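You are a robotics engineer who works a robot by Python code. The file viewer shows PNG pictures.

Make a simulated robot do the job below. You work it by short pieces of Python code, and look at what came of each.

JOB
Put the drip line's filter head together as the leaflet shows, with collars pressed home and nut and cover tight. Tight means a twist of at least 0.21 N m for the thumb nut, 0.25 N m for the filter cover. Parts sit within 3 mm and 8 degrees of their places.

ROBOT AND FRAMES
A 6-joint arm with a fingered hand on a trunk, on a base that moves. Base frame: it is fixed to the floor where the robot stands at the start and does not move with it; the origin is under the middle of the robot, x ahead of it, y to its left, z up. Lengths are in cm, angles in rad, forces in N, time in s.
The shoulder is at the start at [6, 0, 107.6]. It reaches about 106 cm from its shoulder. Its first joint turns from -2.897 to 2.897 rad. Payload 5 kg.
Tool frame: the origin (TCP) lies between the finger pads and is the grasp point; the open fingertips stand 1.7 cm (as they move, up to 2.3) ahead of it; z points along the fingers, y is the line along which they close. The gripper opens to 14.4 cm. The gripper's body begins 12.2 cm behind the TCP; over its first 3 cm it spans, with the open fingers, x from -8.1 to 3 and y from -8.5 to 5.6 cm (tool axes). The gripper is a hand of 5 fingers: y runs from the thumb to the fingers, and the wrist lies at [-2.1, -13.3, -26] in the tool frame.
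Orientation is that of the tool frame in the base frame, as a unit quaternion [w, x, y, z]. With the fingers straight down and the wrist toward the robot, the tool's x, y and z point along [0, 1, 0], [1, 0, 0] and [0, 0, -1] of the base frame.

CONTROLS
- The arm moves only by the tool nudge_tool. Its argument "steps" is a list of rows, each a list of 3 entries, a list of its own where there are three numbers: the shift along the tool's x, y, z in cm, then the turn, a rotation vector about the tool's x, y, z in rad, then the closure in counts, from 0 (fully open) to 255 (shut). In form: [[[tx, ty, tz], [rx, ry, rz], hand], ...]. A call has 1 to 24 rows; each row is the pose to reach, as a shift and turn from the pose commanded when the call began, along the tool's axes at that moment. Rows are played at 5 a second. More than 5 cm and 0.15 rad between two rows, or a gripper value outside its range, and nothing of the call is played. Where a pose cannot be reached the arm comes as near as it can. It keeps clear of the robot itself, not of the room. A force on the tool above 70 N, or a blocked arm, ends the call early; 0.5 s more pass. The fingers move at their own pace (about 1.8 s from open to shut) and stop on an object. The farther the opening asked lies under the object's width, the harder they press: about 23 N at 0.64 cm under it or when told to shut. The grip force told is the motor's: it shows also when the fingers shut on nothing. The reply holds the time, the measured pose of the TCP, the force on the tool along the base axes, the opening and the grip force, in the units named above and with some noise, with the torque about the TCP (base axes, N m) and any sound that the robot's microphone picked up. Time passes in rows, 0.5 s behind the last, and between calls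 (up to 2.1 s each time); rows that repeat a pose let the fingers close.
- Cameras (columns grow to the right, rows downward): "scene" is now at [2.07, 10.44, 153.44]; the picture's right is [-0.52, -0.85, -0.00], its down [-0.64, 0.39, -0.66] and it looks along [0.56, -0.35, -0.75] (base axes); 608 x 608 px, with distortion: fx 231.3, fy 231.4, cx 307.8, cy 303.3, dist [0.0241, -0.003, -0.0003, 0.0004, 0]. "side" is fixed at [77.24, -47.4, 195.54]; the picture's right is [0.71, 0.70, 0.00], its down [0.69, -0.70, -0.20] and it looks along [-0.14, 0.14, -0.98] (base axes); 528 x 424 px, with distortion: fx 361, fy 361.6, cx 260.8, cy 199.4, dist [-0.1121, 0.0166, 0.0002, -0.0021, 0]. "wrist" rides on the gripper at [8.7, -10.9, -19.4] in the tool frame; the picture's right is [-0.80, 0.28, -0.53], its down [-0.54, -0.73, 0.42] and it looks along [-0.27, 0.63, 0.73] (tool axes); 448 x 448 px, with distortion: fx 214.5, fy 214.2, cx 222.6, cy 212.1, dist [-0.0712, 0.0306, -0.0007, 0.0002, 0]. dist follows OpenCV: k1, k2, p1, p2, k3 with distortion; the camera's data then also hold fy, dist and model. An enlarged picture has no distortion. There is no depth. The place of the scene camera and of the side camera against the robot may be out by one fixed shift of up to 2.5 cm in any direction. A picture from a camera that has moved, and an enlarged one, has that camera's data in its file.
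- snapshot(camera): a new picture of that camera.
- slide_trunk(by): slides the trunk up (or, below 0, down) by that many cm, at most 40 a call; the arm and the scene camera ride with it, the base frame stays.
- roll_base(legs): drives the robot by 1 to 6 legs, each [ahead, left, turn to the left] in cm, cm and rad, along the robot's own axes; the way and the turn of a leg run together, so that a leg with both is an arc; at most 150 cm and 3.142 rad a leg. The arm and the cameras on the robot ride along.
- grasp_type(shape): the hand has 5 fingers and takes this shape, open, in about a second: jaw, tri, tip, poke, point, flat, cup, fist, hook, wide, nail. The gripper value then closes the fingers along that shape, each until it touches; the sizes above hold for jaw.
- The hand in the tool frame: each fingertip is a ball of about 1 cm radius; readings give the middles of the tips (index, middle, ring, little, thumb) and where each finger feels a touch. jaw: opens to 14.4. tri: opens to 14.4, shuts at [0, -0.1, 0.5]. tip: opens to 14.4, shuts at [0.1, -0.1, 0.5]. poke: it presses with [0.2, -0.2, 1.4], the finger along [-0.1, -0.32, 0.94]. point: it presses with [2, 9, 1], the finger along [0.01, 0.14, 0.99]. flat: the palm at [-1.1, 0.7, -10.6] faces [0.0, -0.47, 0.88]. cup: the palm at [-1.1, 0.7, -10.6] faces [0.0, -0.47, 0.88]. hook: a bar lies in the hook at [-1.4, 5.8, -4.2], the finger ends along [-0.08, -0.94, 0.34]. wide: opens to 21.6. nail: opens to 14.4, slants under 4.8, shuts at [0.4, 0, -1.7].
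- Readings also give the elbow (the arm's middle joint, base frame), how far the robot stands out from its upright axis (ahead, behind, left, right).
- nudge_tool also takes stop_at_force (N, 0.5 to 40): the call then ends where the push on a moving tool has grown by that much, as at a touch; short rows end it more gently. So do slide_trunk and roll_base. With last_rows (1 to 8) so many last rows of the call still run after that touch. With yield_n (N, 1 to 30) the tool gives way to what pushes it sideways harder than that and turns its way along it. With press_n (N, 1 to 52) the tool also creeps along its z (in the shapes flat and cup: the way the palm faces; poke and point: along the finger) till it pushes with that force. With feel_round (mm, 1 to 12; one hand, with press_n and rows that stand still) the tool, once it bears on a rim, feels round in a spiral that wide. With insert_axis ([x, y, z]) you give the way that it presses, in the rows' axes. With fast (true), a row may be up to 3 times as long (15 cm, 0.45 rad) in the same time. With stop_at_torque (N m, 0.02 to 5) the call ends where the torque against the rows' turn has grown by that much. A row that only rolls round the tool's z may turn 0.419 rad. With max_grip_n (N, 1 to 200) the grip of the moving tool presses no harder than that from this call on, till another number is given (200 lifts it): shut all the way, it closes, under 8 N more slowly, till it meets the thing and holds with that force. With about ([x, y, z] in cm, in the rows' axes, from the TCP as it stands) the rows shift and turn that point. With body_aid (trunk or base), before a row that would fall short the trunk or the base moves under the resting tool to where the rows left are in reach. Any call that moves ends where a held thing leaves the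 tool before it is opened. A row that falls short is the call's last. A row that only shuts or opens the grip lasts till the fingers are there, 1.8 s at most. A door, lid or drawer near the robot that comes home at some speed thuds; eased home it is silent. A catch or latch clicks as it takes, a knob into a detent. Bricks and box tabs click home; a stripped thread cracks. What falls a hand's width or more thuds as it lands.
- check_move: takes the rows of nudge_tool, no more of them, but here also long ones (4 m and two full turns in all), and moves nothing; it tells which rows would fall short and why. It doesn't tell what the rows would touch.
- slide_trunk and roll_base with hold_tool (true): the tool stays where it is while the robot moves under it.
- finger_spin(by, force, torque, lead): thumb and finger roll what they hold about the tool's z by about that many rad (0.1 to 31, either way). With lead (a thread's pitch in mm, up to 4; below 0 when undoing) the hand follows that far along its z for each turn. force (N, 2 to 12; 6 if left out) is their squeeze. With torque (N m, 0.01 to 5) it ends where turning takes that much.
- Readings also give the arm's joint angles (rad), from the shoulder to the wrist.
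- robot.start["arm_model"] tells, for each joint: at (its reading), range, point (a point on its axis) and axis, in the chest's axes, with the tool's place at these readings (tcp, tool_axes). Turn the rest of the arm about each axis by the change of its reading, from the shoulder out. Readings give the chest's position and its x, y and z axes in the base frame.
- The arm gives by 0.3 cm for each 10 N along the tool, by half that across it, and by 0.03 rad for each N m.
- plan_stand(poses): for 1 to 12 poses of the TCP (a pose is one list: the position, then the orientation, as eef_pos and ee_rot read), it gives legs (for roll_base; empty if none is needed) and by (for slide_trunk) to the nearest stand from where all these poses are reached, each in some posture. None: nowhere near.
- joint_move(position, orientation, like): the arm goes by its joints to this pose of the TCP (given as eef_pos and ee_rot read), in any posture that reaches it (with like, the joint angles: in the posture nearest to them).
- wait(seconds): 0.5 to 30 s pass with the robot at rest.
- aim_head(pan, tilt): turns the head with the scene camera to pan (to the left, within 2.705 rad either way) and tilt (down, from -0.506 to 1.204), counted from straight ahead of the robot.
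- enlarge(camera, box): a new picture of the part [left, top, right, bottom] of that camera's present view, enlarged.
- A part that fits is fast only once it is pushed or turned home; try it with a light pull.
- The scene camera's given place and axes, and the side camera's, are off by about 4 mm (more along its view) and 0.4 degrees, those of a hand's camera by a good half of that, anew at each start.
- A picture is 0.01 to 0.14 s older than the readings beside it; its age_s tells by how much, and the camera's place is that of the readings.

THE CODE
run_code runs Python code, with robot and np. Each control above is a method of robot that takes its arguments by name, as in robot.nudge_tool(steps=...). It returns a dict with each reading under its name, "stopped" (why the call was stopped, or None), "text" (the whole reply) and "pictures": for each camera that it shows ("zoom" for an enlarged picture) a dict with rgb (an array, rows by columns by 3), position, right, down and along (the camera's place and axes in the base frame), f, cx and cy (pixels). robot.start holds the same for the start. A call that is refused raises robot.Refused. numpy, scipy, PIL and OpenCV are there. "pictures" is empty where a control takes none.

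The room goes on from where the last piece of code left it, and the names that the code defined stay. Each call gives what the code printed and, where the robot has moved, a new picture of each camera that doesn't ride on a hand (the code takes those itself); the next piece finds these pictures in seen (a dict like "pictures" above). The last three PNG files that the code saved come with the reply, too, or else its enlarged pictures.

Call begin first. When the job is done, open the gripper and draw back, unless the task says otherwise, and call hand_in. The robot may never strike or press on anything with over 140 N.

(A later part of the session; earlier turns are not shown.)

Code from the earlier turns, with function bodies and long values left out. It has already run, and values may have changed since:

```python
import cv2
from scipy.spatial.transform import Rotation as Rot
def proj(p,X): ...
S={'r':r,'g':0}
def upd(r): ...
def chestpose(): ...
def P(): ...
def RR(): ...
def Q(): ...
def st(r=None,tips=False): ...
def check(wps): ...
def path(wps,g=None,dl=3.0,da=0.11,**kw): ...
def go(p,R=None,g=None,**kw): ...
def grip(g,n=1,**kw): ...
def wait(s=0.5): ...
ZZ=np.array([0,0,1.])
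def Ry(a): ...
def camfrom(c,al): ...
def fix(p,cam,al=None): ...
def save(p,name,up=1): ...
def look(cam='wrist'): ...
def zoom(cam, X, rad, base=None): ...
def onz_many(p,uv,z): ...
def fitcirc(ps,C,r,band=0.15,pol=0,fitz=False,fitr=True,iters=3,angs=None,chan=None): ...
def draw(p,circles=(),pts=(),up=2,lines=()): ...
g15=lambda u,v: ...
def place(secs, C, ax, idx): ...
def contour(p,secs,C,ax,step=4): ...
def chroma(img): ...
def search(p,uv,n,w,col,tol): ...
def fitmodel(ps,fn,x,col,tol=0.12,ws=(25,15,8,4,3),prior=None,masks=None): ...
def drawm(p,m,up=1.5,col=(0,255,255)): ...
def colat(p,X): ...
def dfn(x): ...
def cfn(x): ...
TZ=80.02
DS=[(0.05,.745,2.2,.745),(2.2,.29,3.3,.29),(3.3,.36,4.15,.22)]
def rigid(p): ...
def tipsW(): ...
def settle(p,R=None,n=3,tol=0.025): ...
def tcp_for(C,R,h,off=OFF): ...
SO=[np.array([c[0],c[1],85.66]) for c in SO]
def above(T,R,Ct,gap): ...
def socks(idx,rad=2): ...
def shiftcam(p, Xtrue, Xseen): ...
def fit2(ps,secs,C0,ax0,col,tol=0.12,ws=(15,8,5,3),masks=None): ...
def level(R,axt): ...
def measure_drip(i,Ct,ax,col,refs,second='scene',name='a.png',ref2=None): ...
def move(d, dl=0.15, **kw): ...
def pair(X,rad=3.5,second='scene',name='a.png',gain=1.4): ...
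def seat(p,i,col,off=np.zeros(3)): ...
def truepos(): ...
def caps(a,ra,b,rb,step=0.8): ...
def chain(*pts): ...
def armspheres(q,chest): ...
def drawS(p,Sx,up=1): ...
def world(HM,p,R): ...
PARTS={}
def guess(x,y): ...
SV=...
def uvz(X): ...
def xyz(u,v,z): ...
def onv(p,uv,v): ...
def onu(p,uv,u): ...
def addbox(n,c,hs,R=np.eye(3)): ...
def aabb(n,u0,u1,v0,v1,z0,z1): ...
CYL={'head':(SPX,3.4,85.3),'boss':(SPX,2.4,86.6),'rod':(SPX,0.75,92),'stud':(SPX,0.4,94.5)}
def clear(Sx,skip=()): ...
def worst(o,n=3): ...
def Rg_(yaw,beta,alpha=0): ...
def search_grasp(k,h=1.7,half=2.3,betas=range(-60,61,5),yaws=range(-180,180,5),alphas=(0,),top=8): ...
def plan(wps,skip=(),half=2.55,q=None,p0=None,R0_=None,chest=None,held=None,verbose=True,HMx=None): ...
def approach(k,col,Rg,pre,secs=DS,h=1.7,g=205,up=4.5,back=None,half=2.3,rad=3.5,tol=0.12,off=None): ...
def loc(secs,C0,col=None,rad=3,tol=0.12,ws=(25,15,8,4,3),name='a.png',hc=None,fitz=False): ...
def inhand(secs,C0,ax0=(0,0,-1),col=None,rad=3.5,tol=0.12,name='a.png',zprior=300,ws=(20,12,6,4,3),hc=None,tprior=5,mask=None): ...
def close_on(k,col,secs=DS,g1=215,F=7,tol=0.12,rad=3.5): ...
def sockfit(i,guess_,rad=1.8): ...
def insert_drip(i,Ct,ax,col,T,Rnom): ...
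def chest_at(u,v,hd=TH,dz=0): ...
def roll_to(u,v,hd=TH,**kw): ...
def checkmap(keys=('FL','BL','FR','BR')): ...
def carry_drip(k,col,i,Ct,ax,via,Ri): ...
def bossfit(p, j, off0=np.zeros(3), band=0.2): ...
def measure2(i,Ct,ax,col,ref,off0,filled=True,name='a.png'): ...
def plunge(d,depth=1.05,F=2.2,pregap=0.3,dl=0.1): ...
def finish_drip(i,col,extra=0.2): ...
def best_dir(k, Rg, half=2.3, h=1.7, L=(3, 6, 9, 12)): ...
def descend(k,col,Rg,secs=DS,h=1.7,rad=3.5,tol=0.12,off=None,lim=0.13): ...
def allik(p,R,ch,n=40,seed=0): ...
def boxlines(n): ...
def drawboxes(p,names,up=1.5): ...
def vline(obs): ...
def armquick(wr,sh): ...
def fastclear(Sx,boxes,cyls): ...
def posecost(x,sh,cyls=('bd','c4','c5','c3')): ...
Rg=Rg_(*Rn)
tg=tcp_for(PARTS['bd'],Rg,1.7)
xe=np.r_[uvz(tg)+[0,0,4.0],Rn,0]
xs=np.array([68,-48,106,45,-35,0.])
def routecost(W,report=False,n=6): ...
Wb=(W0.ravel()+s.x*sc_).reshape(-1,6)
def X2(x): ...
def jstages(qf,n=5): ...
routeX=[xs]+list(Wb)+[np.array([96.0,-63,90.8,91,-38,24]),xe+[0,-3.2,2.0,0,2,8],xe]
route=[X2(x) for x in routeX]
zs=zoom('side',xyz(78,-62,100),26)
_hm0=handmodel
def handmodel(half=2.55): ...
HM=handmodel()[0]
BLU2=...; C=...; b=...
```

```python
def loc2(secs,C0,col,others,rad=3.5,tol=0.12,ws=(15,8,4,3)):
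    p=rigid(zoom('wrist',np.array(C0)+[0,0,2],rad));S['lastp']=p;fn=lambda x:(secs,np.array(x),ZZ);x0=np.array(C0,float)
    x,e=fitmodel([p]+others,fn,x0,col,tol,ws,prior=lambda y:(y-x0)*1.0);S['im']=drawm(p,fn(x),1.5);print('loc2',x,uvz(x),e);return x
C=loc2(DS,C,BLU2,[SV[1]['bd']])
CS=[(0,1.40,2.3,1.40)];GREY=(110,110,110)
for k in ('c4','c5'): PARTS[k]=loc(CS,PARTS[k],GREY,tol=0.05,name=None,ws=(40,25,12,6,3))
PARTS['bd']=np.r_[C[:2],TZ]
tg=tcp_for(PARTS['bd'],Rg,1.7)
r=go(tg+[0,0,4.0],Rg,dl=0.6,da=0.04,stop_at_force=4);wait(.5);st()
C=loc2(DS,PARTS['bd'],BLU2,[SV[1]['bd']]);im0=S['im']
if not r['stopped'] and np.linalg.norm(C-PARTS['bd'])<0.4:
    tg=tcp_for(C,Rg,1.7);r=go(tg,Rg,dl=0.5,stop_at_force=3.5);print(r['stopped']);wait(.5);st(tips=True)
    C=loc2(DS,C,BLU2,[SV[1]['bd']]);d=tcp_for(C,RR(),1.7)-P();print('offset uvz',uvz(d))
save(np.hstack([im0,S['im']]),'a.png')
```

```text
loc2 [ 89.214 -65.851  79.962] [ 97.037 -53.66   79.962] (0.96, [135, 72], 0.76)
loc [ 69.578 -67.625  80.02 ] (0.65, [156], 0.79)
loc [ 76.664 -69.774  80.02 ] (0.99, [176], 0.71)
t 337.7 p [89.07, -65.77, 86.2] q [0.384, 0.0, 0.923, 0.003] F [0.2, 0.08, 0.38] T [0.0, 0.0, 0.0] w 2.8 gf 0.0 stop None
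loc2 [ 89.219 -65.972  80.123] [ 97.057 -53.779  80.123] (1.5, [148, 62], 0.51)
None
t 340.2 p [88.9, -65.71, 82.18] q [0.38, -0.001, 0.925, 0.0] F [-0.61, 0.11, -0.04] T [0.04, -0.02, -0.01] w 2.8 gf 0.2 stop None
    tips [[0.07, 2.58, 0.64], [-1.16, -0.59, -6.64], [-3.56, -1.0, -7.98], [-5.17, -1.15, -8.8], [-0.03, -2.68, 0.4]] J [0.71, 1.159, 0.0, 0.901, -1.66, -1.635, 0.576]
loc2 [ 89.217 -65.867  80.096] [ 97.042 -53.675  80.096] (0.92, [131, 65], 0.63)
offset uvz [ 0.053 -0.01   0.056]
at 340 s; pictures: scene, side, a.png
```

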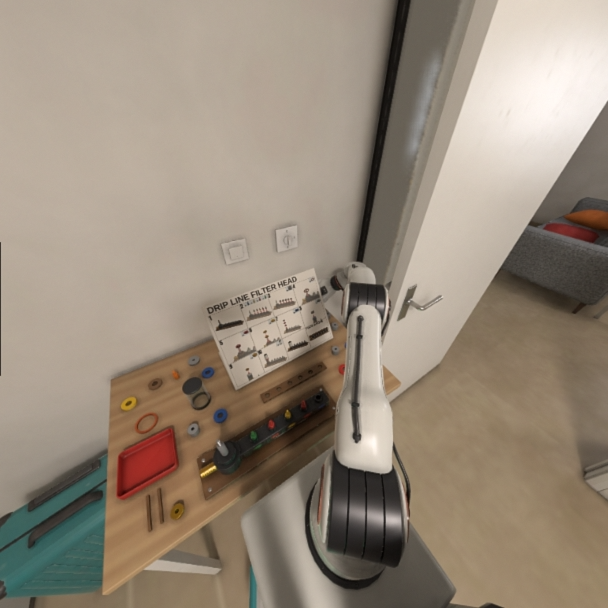

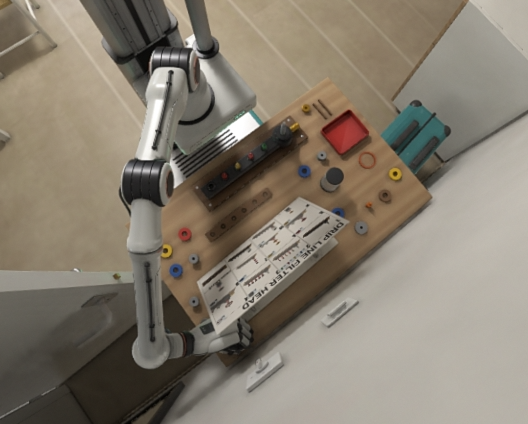

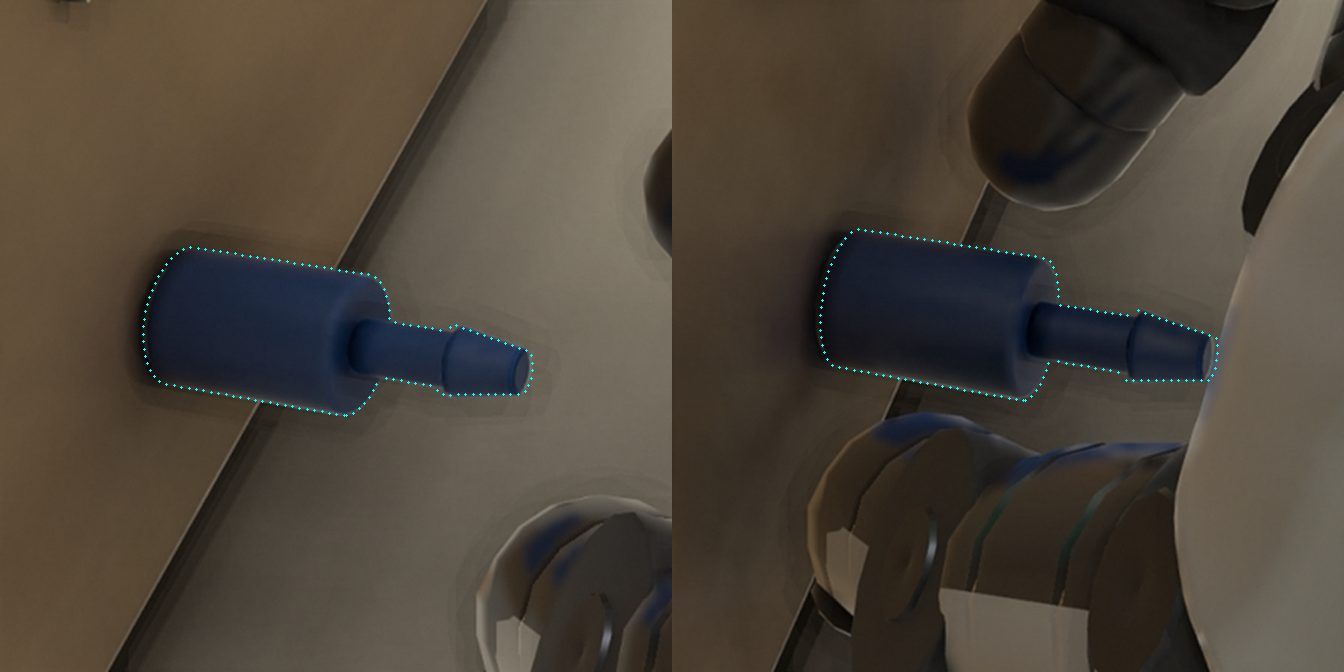

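```python
def inhand2(secs,C0,ax0,col,h=1.7,rad=3.5,tol=0.12,ws=(12,8,4,3),mid=None,w=200,tprior=8):
    C0=np.array(C0,float);ax0=np.array(ax0,float)
    p=zoom('wrist',P()+RR()@(C0+ax0*2),rad);t=dict(p['tool']);t['rgb']=p['rgb'];S['lastp']=rigid(p);S['lastt']=t
    e1=np.cross([0,1.,0],ax0);e1/=np.linalg.norm(e1);e2=np.cross(ax0,e1)
    mid=np.array([0.09,-0.05,0.49]) if mid is None else mid
    fn=lambda x:(secs,x[:3],Rot.from_rotvec(x[3]*e1+x[4]*e2).apply(ax0))
    def pr(y):
        m=fn(y);return np.r_[((m[1]+m[2]*h-mid)@e1)*w,(y[:3]-C0)*1.0,y[3:]*tprior]
    x,e=fitmodel([t],fn,np.r_[C0,0,0],col,tol,ws,prior=pr);m=fn(x);S['im']=drawm(t,m,1.5)
    print('inhand2 C',m[1],'ax',m[2],'h',round((mid-m[1])@m[2],2),'world ax',RR()@m[2],e);return m[1],m[2]
Ct=RR().T@(C-P());ax=RR().T@ZZ
grip(215,2);r=grip(255,4,max_grip_n=7);st(tips=True)
Ct,ax=inhand2(DS,Ct,ax,BLU2);im0=S['im']
if S['r']['grasp_force']>4 and S['r']['gripper_width']>0.6:
    r=move([0,0,2.5],dl=0.5,stop_at_force=4);wait(.5);st(tips=True);Ct,ax=inhand2(DS,Ct,ax,BLU2)
save(np.hstack([im0,S['im']]),'a.png')
```

```text
t 343.3 p [88.9, -65.72, 82.19] q [0.38, -0.001, 0.925, 0.0] F [0.13, -0.05, 0.06] T [0.0, 0.0, -0.02] w 0.93 gf 6.6 stop None
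    {'touch': [[0.0, 0.58, 0.72], None, None, None, [-0.01, -0.93, 0.52]], "joints allow a turn about the tool's z of": [3.316, -1.571]}
    tips [[0.07, 1.37, 0.62], [-1.16, -0.45, -8.24], [-3.6, -0.78, -9.22], [-5.17, -0.8, -10.03], [0.03, -1.73, 0.42]] J [0.71, 1.159, 0.0, 0.901, -1.66, -1.635, 0.576]
inhand2 C [ 1.039 -0.102  1.836] ax [-0.58  -0.053 -0.813] h 1.64 world ax [-0.159 -0.053  0.986] (0.92, [103], 0.73)
t 345.2 p [88.82, -65.77, 84.63] q [0.38, -0.001, 0.925, 0.0] F [0.12, 0.05, -0.41] T [0.03, -0.01, 0.01] w 0.94 gf 6.8 stop None
    {'touch': [[-0.05, 0.65, 0.7], None, None, None, [-0.13, -0.91, 0.52]]}
    tips [[0.07, 1.37, 0.62], [-1.17, -0.23, -8.27], [-3.52, -0.66, -9.24], [-5.17, -0.8, -10.03], [0.03, -1.73, 0.42]] J [0.71, 1.115, 0.0, 0.915, -1.655, -1.656, 0.609]
inhand2 C [ 1.103 -0.113  1.828] ax [-0.603 -0.041 -0.797] h 1.67 world ax [-0.131 -0.041  0.991] (0.5, [102], 0.8)
at 345 s; pictures: scene, side, a.png
```

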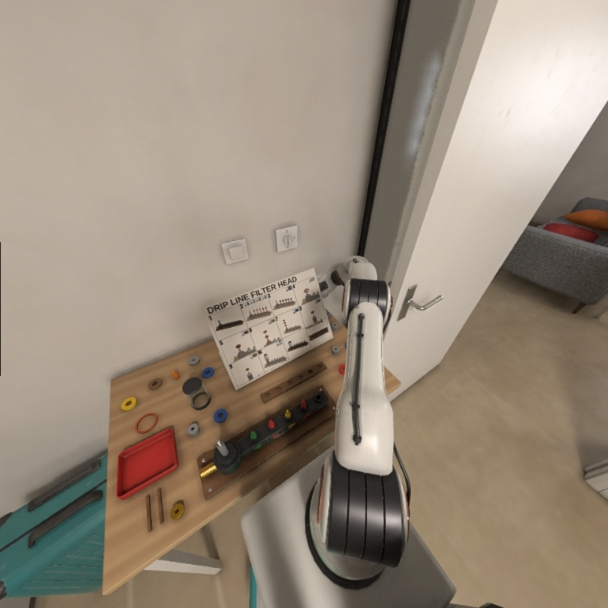

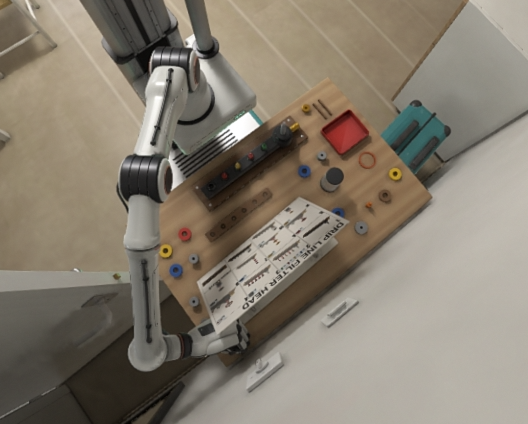

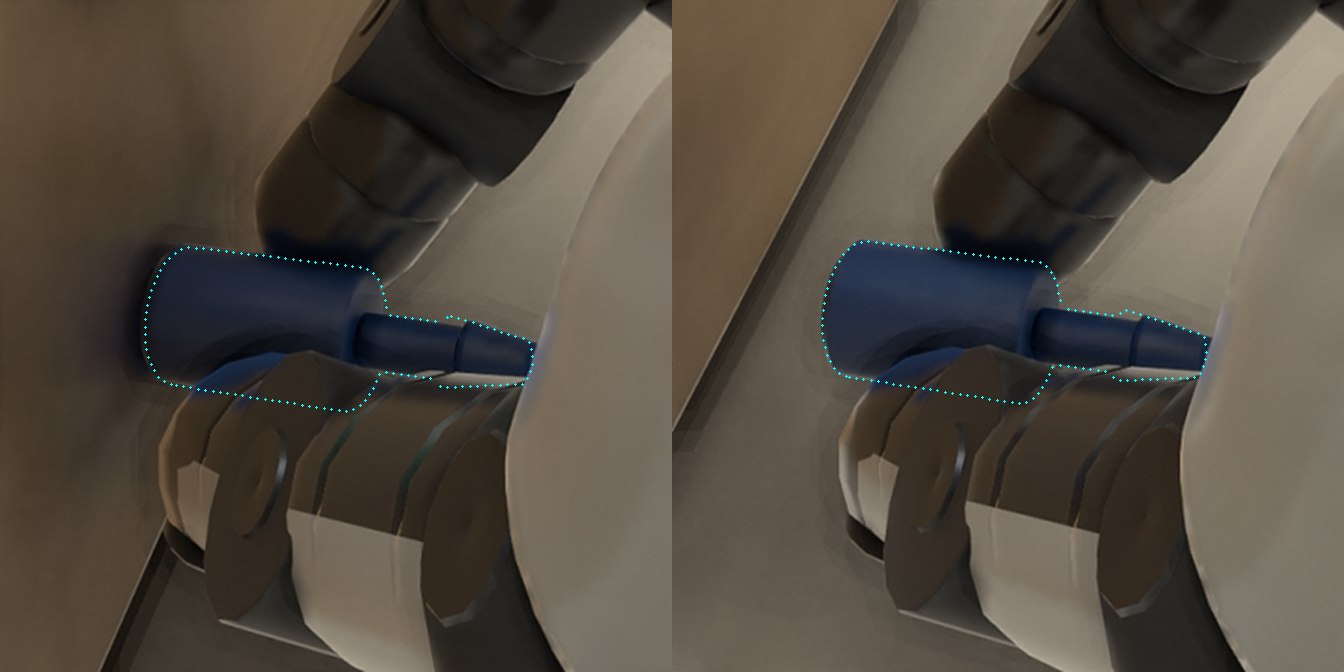

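```python
ax=Rg.T@ZZ;Ct=np.array([0.09,-0.05,0.49])-ax*1.68
CYL.pop('bd',None);held=np.array([np.r_[Ct+ax*0.75,0.8]])
backr=route[::-1][1:]
if plan(backr,half=1.6,held=held):
    r=path(backr[:3],dl=0.8,da=0.04,stop_at_force=6)
    if not r['stopped']: r=path(backr[3:],dl=1.5,da=0.06,stop_at_force=8)
wait(.5);st(tips=True)
_=inhand2(DS,Ct,ax,BLU2);save(S['im'],'a.png')
```

```text
0 ok  err 0.0 step 0.04 J6 1.61 marg 0.86 hand [('leaflet', 1.2), ('wall', 1.9), ('gus2', 4.1)] arm [('door', 3.6), ('handle', 3.9)] [ 0.71  1.05  0.9  -1.79 -1.61  0.62]
1 ok  err 0.0 step 0.07 J6 1.47 marg 0.78 hand [('leaflet', 1.6), ('wall', 2.0), ('handle', 4.6)] arm [('door', 3.8), ('handle', 6.4)] [ 0.7   0.98  0.87 -2.08 -1.47  0.6 ]
2 ok  err 0.0 step 0.08 J6 1.21 marg 0.38 hand [('wall', 2.7), ('leaflet', 3.4), ('handle', 4.2)] arm [('door', 4.4), ('handle', 10.0)] [ 0.69  0.83  0.99 -2.48 -1.21  0.6 ]
3 ok  err 0.0 step 0.11 J6 1.21 marg 0.18 hand [('leaflet', 4.6), ('wall', 4.8), ('door', 5.2)] arm [('door', 5.7), ('wall', 12.7)] [ 0.65  0.68  1.05 -2.69 -1.33  1.32]
4 ok  err 0.0 step 0.08 J6 1.22 marg 0.19 hand [('leaflet', 4.3), ('door', 4.7), ('wall', 8.7)] arm [('door', 6.3), ('wall', 14.7)] [ 0.66  0.33  1.47 -2.61 -1.22  1.41]
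5 ok  err 0.0 step 0.08 J6 1.09 marg 0.31 hand [('leaflet', 6.3), ('door', 7.6), ('handle', 9.9)] arm [('door', 5.8), ('d2n', 22.7)] [ 0.74  0.05  1.85 -2.31 -1.09  1.2 ]
6 ok  err 0.0 step 0.10 J6 1.09 marg 0.37 hand [('door', 9.7), ('gus2', 10.3), ('leaflet', 11.3)] arm [('door', 7.9), ('d2n', 22.7)] [ 0.91 -0.18  2.2  -1.83 -1.17  0.9 ]
t 372.3 p [61.23, -56.38, 106.2] q [0.276, 0.366, 0.881, -0.116] F [0.08, -0.02, -0.03] T [0.0, 0.01, 0.01] w 0.59 gf 6.9 stop None
    {'touch': [[0.1, 0.56, 0.68], None, None, None, [-0.09, -0.86, 0.63]]}
    tips [[0.07, 1.49, 0.67], [-1.17, -0.23, -8.27], [-3.54, -0.62, -9.24], [-5.17, -0.8, -10.03], [0.12, -1.73, 0.49]] J [0.902, -0.175, 0.0, 2.196, -1.843, -1.155, 0.909]
inhand2 C [ 1.144 -0.145  1.873] ax [-0.603 -0.039 -0.796] h 1.73 world ax [ 0.002 -0.054  0.999] (0.5, [91], 0.87)
at 372 s; pictures: scene, side, a.png
```

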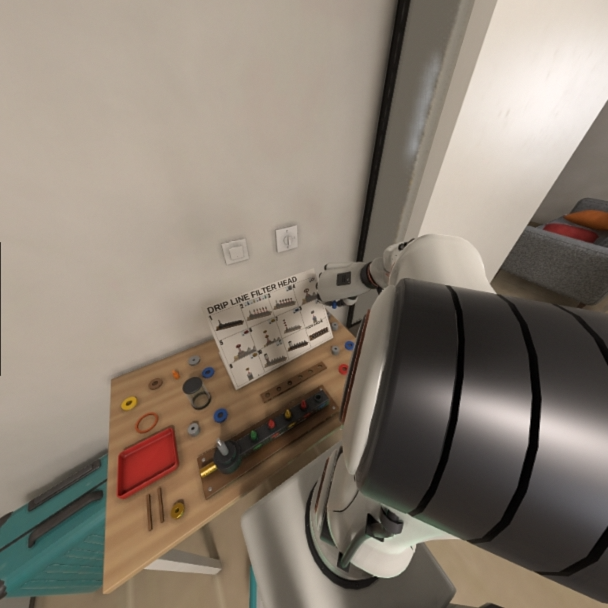

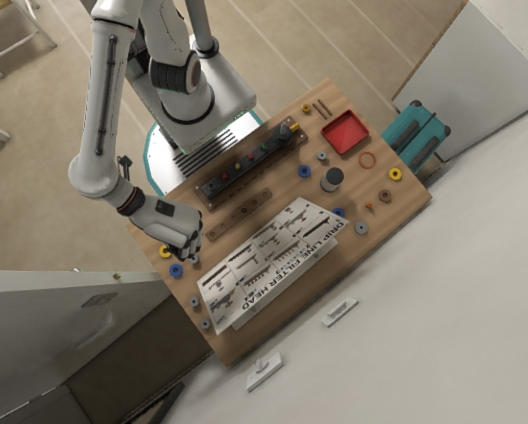

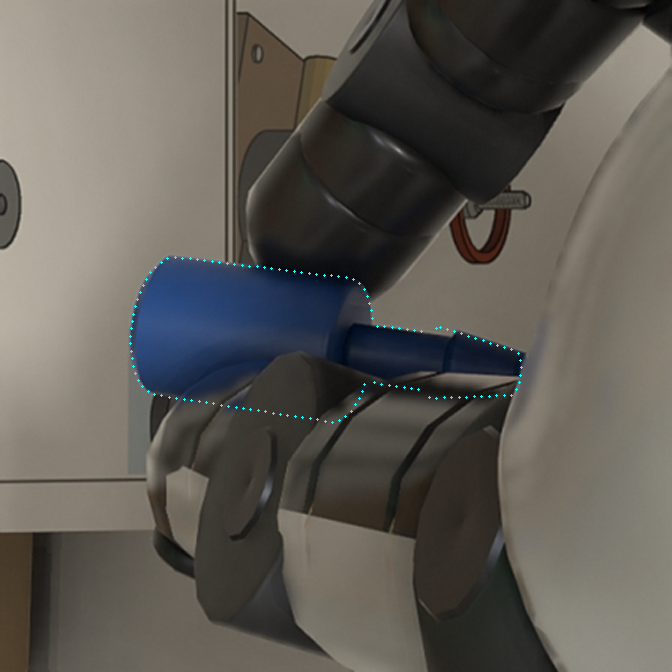

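```python
roll_to(11,-19);wait(.5);st()
Ri=Rg_(108,-45)
wp=[(above(SO[4],Ri,Ct,14)+xyz(3,-3,0),Rg_(80,-42)),(above(SO[4],Ri,Ct,8),Ri),(above(SO[4],Ri,Ct,2.5),Ri)]
if plan(wp+[(above(SO[4],Ri,Ct,0),Ri)],skip=('so4',),half=1.6,held=held):
    path(wp[:2],dl=2,da=0.08);go(*wp[2],dl=1.0,stop_at_force=5);wait(.5);st(tips=True)
    Cw=P()+RR()@Ct
    pw=rigid(zoom('wrist',Cw,4));p2=zoom('scene',Cw,5);p3=zoom('side',Cw,5)
    m=(DS,Cw,RR()@ax)
    save(np.hstack([cv2.resize(draw(dict(p,rgb=drawm(p,m,1)),[(SO[4],.795)],up=1),(int(600*p['rgb'].shape[1]/p['rgb'].shape[0]),600)) for p in (pw,p2,p3)]),'a.png')
```

```text
[8.51, -20.61, -0.127] [ 11.124 -19.325   0.   ] None [8.33, -20.39, 107.49]
t 374.3 p [51.61, -52.37, 106.17] q [0.277, 0.369, 0.879, -0.117] F [0.06, 0.35, -0.35] T [-0.03, -0.04, 0.0] w 0.59 gf 6.9 stop None
    {'touch': [[0.1, 0.59, 0.68], None, None, None, [-0.1, -0.94, 0.57]]}
0 ok  err 0.0 step 0.07 J6 1.21 marg 0.30 hand [('d3n', 13.4), ('d3', 15.0), ('bar', 15.2)] arm [('door', 20.5), ('handle', 24.8)] [ 0.91 -0.08  2.27 -1.71 -1.57  0.47]
1 ok  err 0.0 step 0.05 J6 1.62 marg 0.31 hand [('d3n', 6.4), ('d3', 8.1), ('so3', 8.9)] arm [('door', 15.1), ('handle', 17.1)] [ 0.89  0.18  2.17 -1.81 -1.81  0.18]
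2 ok  err 0.0 step 0.05 J6 1.68 marg 0.38 hand [('d3n', 2.5), ('d3', 3.3), ('bar', 3.6)] arm [('door', 15.1), ('handle', 15.5)] [ 0.89  0.29  2.19 -1.86 -1.68  0.02]
3 ok  err 0.0 step 0.03 J6 1.62 marg 0.37 hand [('bar', 1.1), ('d3', 2.0), ('so3', 2.1)] arm [('door', 15.1), ('handle', 15.1)] [ 0.89  0.35  2.19 -1.87 -1.62 -0.04]
t 381.0 p [48.28, -39.18, 90.21] q [0.376, -0.145, 0.913, 0.057] F [-0.27, -0.12, -0.01] T [-0.02, -0.04, 0.03] w 0.61 gf 7.2 stop None
    {'touch': [[-0.01, 0.63, 0.75], None, None, None, [-0.13, -0.84, 0.53]]}
    tips [[0.07, 1.49, 0.67], [-1.17, -0.23, -8.27], [-3.54, -0.62, -9.24], [-5.17, -0.8, -10.03], [0.03, -1.74, 0.4]] J [0.89, 0.288, 0.0, 2.192, -1.861, -1.672, 0.024]
at 381 s; pictures: scene, side, a.png
```

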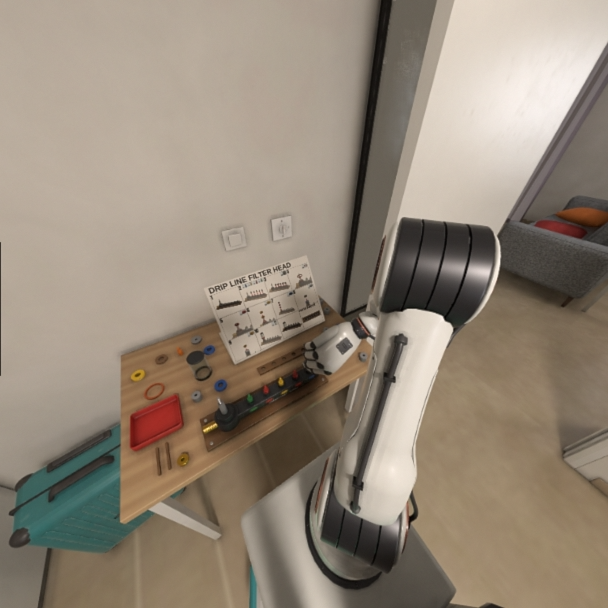

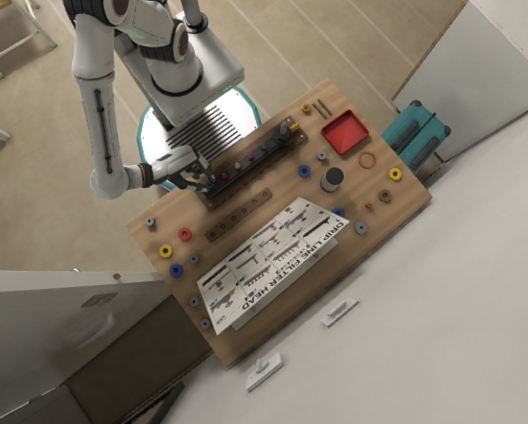

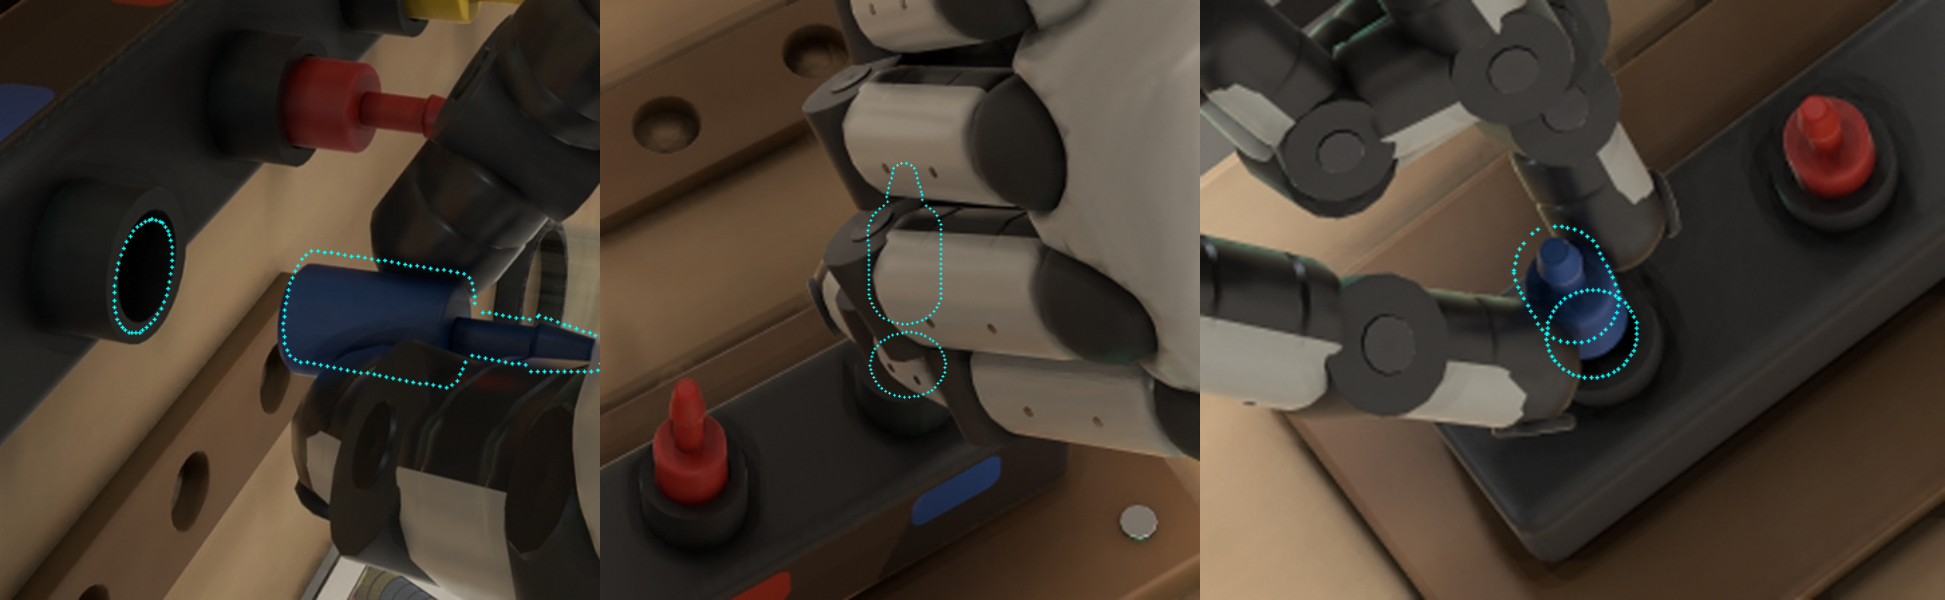

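```python
def measure3(Cw,axw):
    T=SO[4]
    pw=rigid(zoom('wrist',(Cw+T)/2+[0,0,1],4.2));p3=zoom('side',(T+SO[3])/2+[0,0,1],4)
    C,r_,e=fitcirc([pw],T,0.795,band=0.4,pol=1,fitr=False,iters=5);print('wrist sock',C-T,round(e,3),'px',proj(pw,C)-proj(pw,T))
    pw=shiftcam(pw,T,C)
    o3,e3=bossfit(p3,3,band=0.25);o4,e4=bossfit(p3,4,o3,band=0.12);print('side',o3,round(e3,3),o4,round(e4,3))
    p3=shiftcam(p3,SO[3],SO[3]+o3)
    lim=proj(pw,Cw+axw*3.6)[0]
    m=fit2([pw,p3],DS,Cw,axw,(35,62,115),tol=0.13,masks=[lambda uv:uv[:,0]<lim,None])
    print('to go',T-m[1])
    G_=lambda im,g:np.clip(im*g,0,255).astype(np.uint8)
    save(np.hstack([cv2.resize(draw(dict(p,rgb=drawm(dict(p,rgb=G_(p['rgb'],1.8)),m,1)),[(SO[4],.795),(SO[4],1.09),(SO[3],1.09)],up=2),(int(800*p['rgb'].shape[1]/p['rgb'].shape[0]),800)) for p in (pw,p3)]),'a.png')
    return m
m=measure3(Cw+[0.1,-0.1,0],RR()@ax)
```

```text
wrist sock [-0.077  0.135  0.   ] 0.005 px [ 2.602 -7.448]
side [-0.049  0.004  0.   ] 0.023 [-0.043  0.055  0.   ] 0.026
fit2 C [ 48.896 -39.273  87.972] ax [-0.012  0.039  0.999] (0.46, [64, 41], 0.85) tool [ 1.179 -0.267  1.983] [-0.703  0.035 -0.71 ]
to go [-0.391  0.089 -2.312]
at 381 s; pictures: a.png
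```

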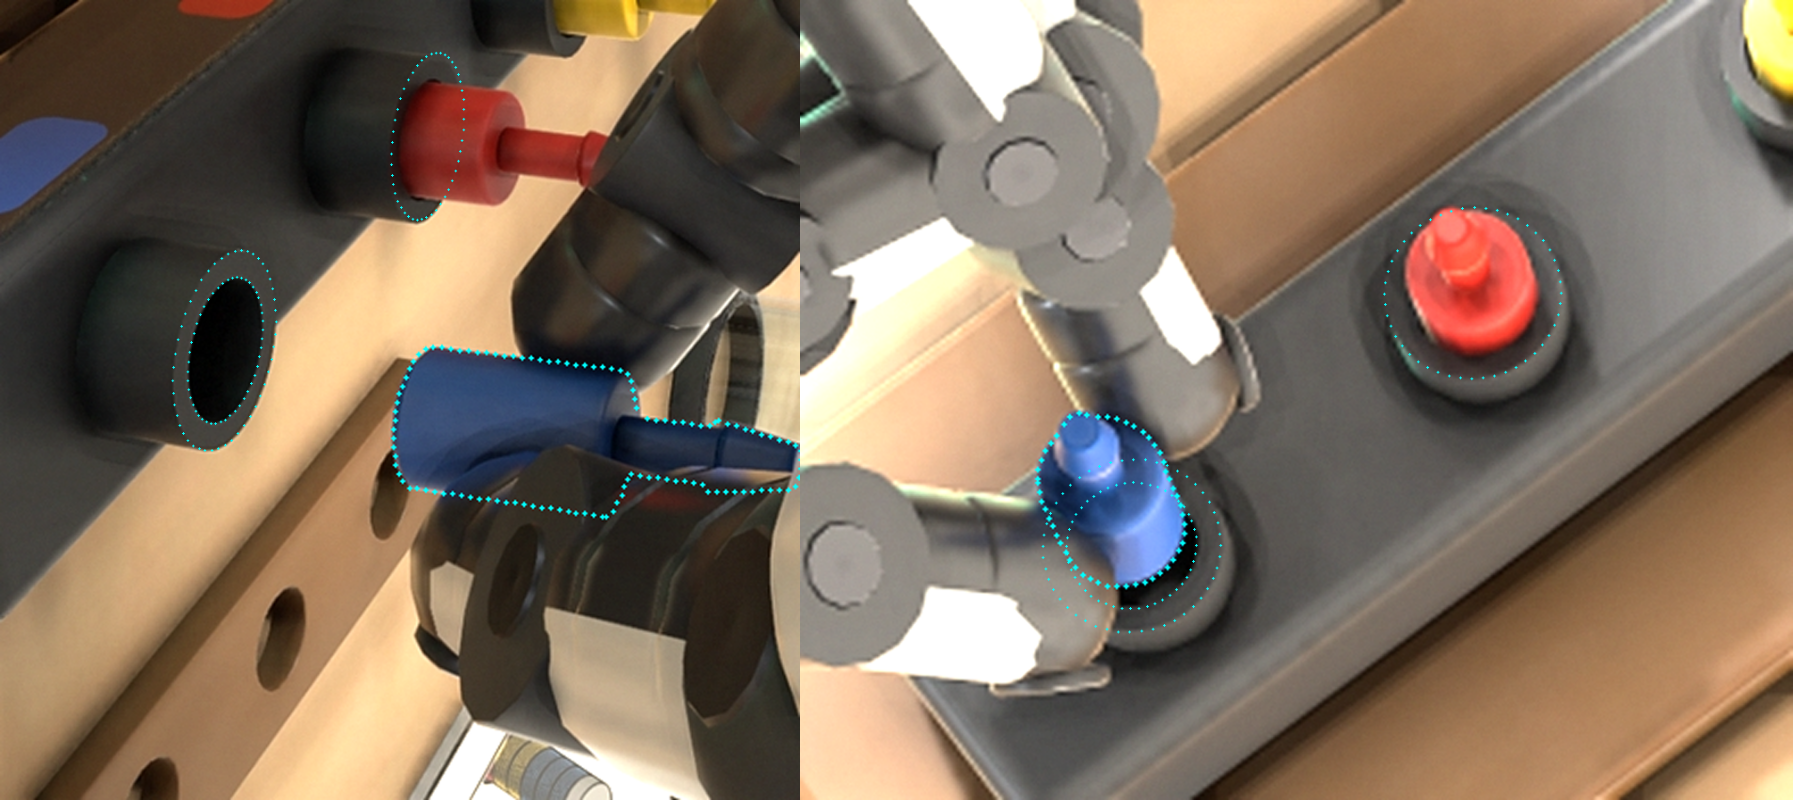

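```python
Ct=RR().T@(m[1]-P());ax=RR().T@m[2]
Ri=level(RR(),ax);go(above(SO[4],Ri,Ct,0.6),Ri,dl=0.5);wait(.5);st(tips=True)
m=measure3(P()+RR()@Ct,RR()@ax)
```

```text
t 382.9 p [47.86, -39.22, 88.56] q [0.377, -0.138, 0.913, 0.077] F [-0.24, 0.26, 0.04] T [-0.02, 0.01, 0.01] w 0.61 gf 6.8 stop None
    {'touch': [[0.01, 0.69, 0.78], None, None, None, [-0.12, -0.8, 0.66]]}
    tips [[0.07, 1.49, 0.67], [-1.17, -0.23, -8.27], [-3.54, -0.62, -9.24], [-5.17, -0.8, -10.03], [0.03, -1.74, 0.4]] J [0.904, 0.354, 0.0, 2.178, -1.859, -1.679, 0.002]
wrist sock [0.046 0.181 0.   ] 0.004 px [ 4.004 -4.341]
side [ 0.225 -0.124  0.   ] 0.013 [ 0.243 -0.039  0.   ] 0.01
fit2 C [ 48.548 -39.042  86.267] ax [-0.069 -0.074  0.995] (0.53, [72, 22], 0.7) tool [ 1.125 -0.128  2.117] [-0.644 -0.013 -0.765]
to go [-0.043 -0.142 -0.607]
at 383 s; pictures: scene, side, a.png
```

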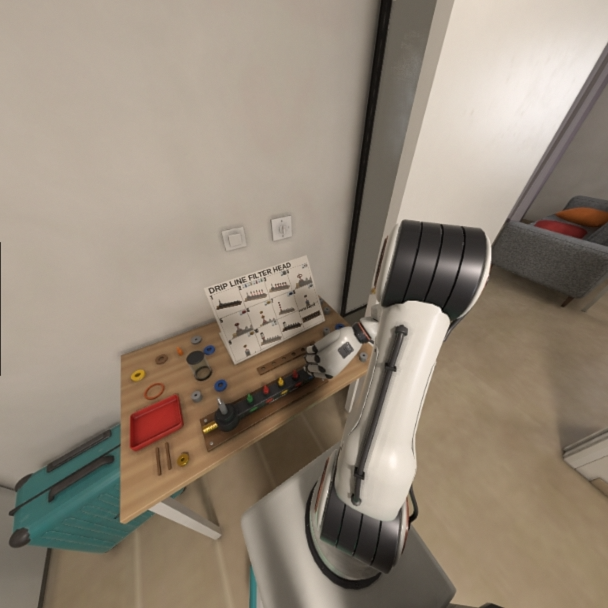

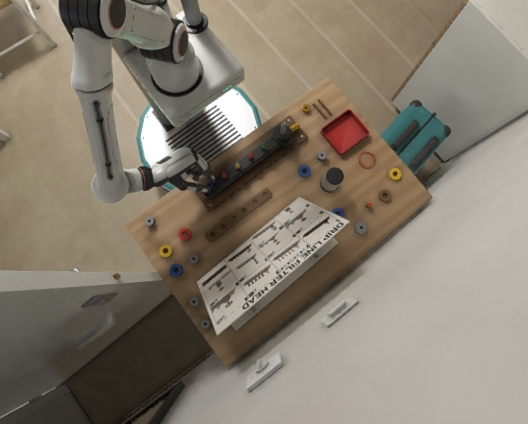

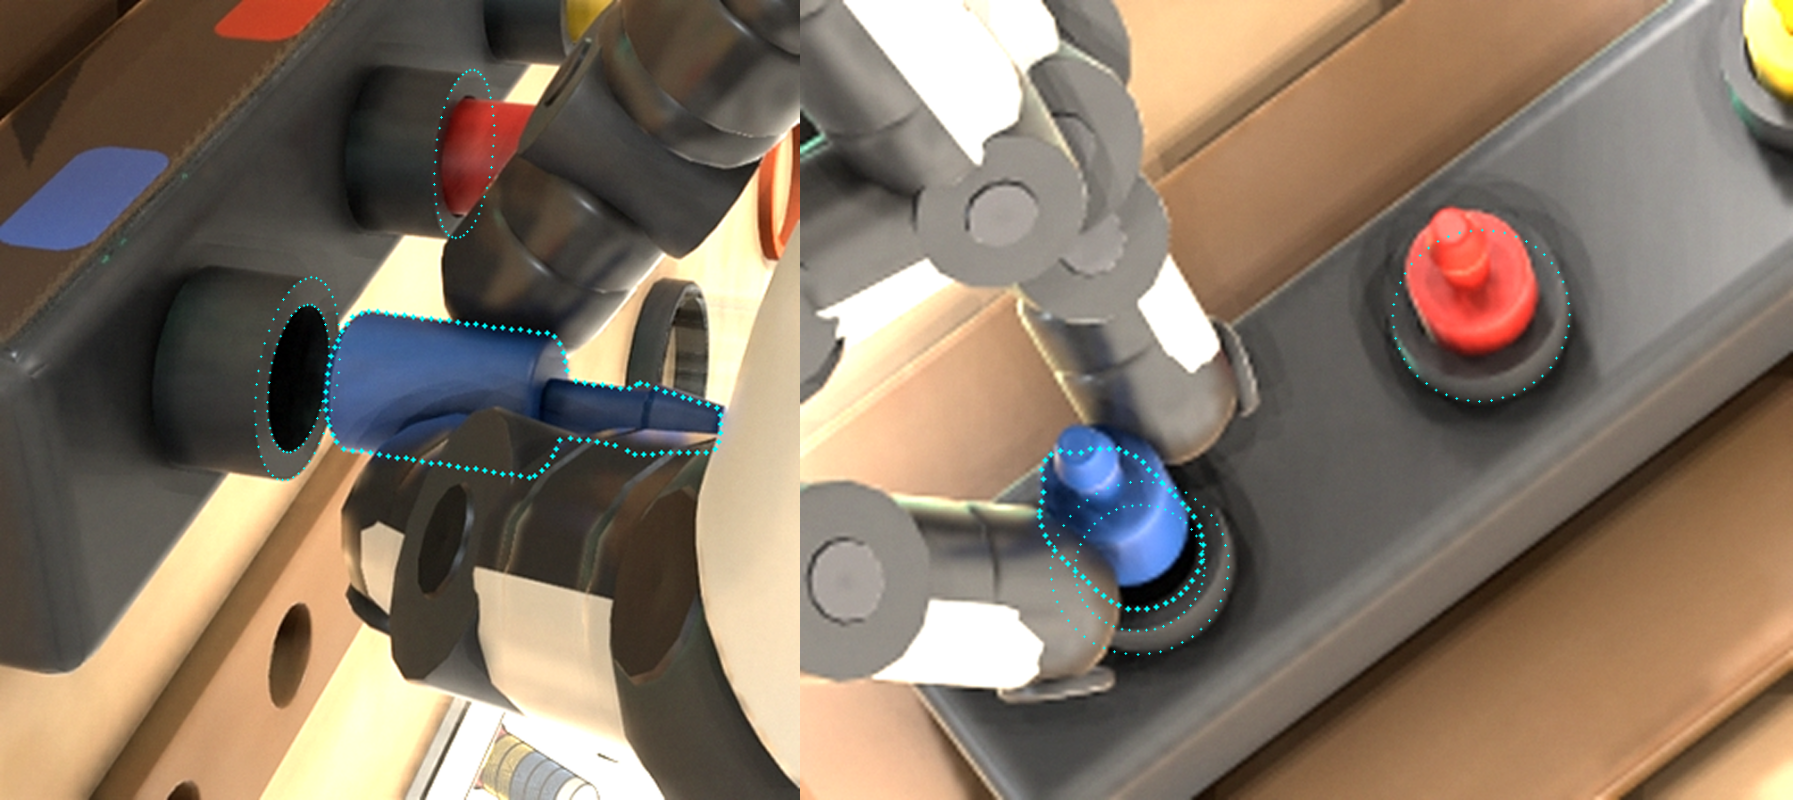

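```python
SIDEOFF=np.array([-0.047,0.015,0])
def measure3(Cw,axw):
    T=SO[4]
    pw=rigid(zoom('wrist',(Cw+T)/2+[0,0,1],4.2));p3=zoom('side',(T+SO[3])/2+[0,0,1],4)
    C,r_,e=fitcirc([pw],T,0.795,band=0.4,pol=1,fitr=False,iters=5);print('wrist sock',C-T,round(e,3),'px',proj(pw,C)-proj(pw,T))
    pw=shiftcam(pw,T,C);p3=shiftcam(p3,SO[3],SO[3]+SIDEOFF)
    lim=proj(pw,Cw+axw*3.6)[0]
    m=fit2([pw,p3],DS,Cw,axw,(35,62,115),tol=0.13,masks=[lambda uv:uv[:,0]<lim,None])
    print('to go',T-m[1])
    G_=lambda im,g:np.clip(im*g,0,255).astype(np.uint8)
    save(np.hstack([cv2.resize(draw(dict(p,rgb=drawm(dict(p,rgb=G_(p['rgb'],1.8)),m,1)),[(SO[4],.795),(SO[4],1.09),(SO[3],1.09)],up=2),(int(800*p['rgb'].shape[1]/p['rgb'].shape[0]),800)) for p in (pw,p3)]),'a.png')
    return m
m=measure3(P()+RR()@Ct,RR()@ax)
```

```text
wrist sock [0.045 0.181 0.   ] 0.003 px [ 3.99  -4.358]
fit2 C [ 48.479 -39.117  86.27 ] ax [-0.003 -0.001  1.   ] (0.43, [72, 40], 0.83) tool [ 1.184 -0.178  2.05 ] [-0.707  0.036 -0.706]
to go [ 0.026 -0.066 -0.61 ]
at 383 s; pictures: a.png
```

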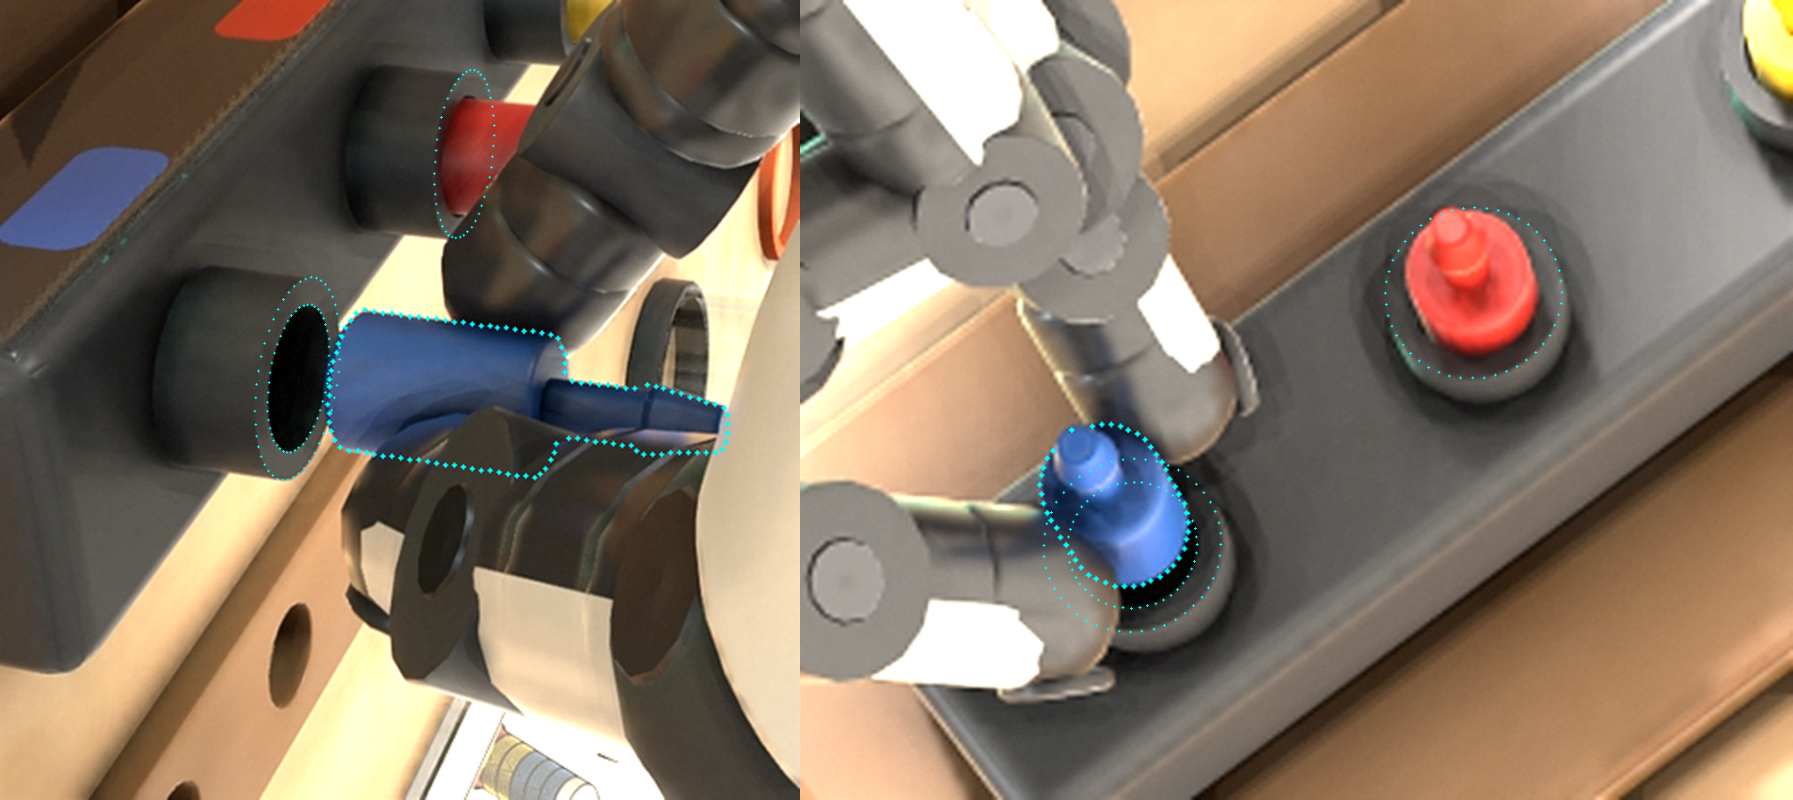

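```python
dep,tgt=plunge(SO[4]-m[1],F=2.6,pregap=0.35)
_=pair(SO[4]+[0,0,1],second='side')
```

```text
left [-0.124 -0.026 -0.3  ]
t 386.5 p [47.84, -39.41, 87.9] q [0.377, -0.139, 0.913, 0.077] F [-0.13, 0.05, 1.29] T [-0.01, -0.06, 0.02] w 0.65 gf 7.5 stop None
    {'touch': [[0.01, 0.59, 0.71], None, None, None, [-0.15, -0.86, 0.54]]}
  depth 0.05 xy err [-0.046 -0.124] stopped
at 387 s; pictures: scene, side, a.png
```

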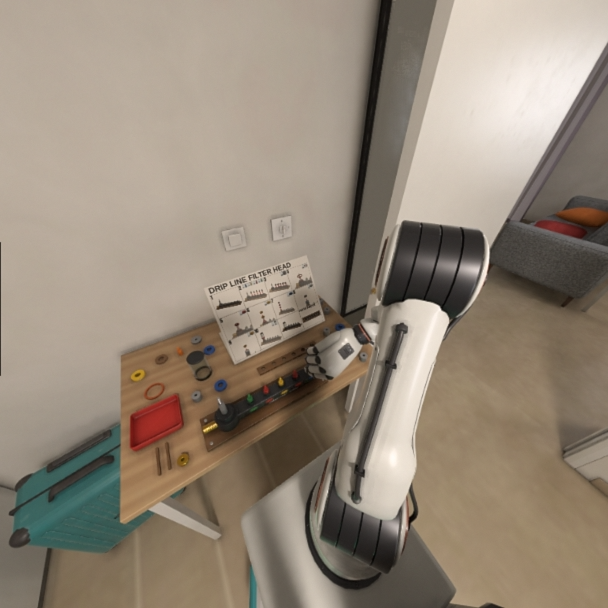

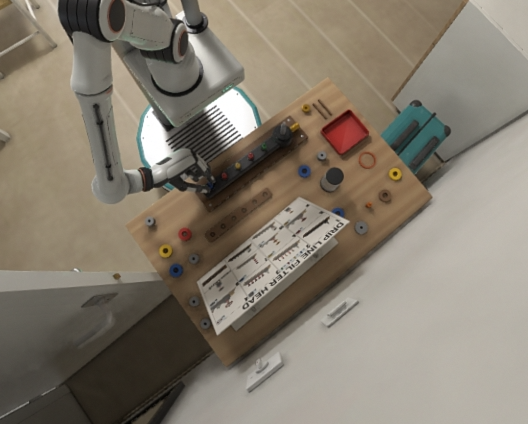

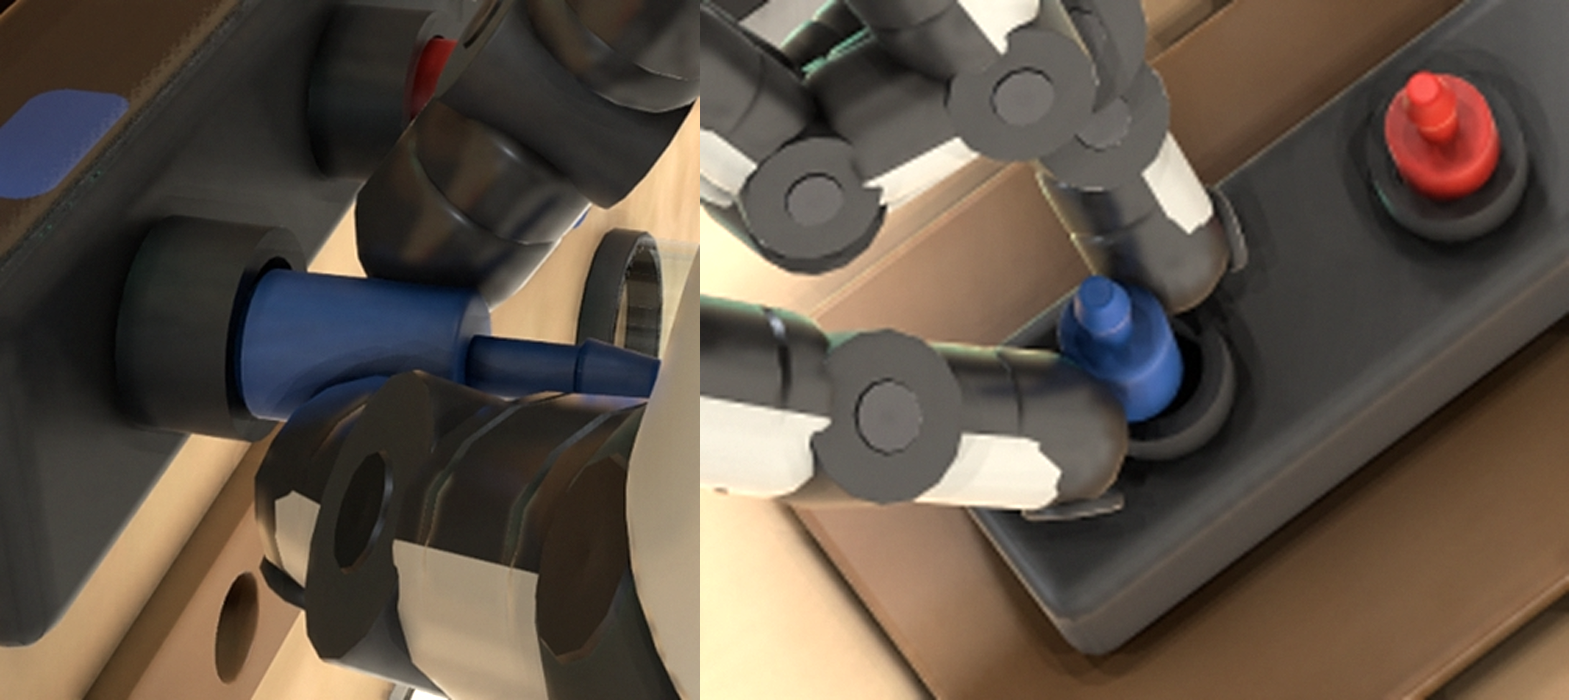

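```python
Ct=RR().T@(m[1]-P()) if False else np.array([1.184,-0.178,2.05])
m=measure3(P()+RR()@Ct+[-0.05,-0.1,0],ZZ)
```

```text
wrist sock [-0.088 -0.144  0.   ] 0.026 px [-3.427  1.435]
fit2 C [ 48.364 -39.347  85.655] ax [-0.011  0.037  0.999] (0.66, [77, 41], 0.67) tool [ 1.225 -0.184  1.945] [-0.709  0.074 -0.702]
to go [0.141 0.164 0.005]
at 387 s; pictures: a.png
```

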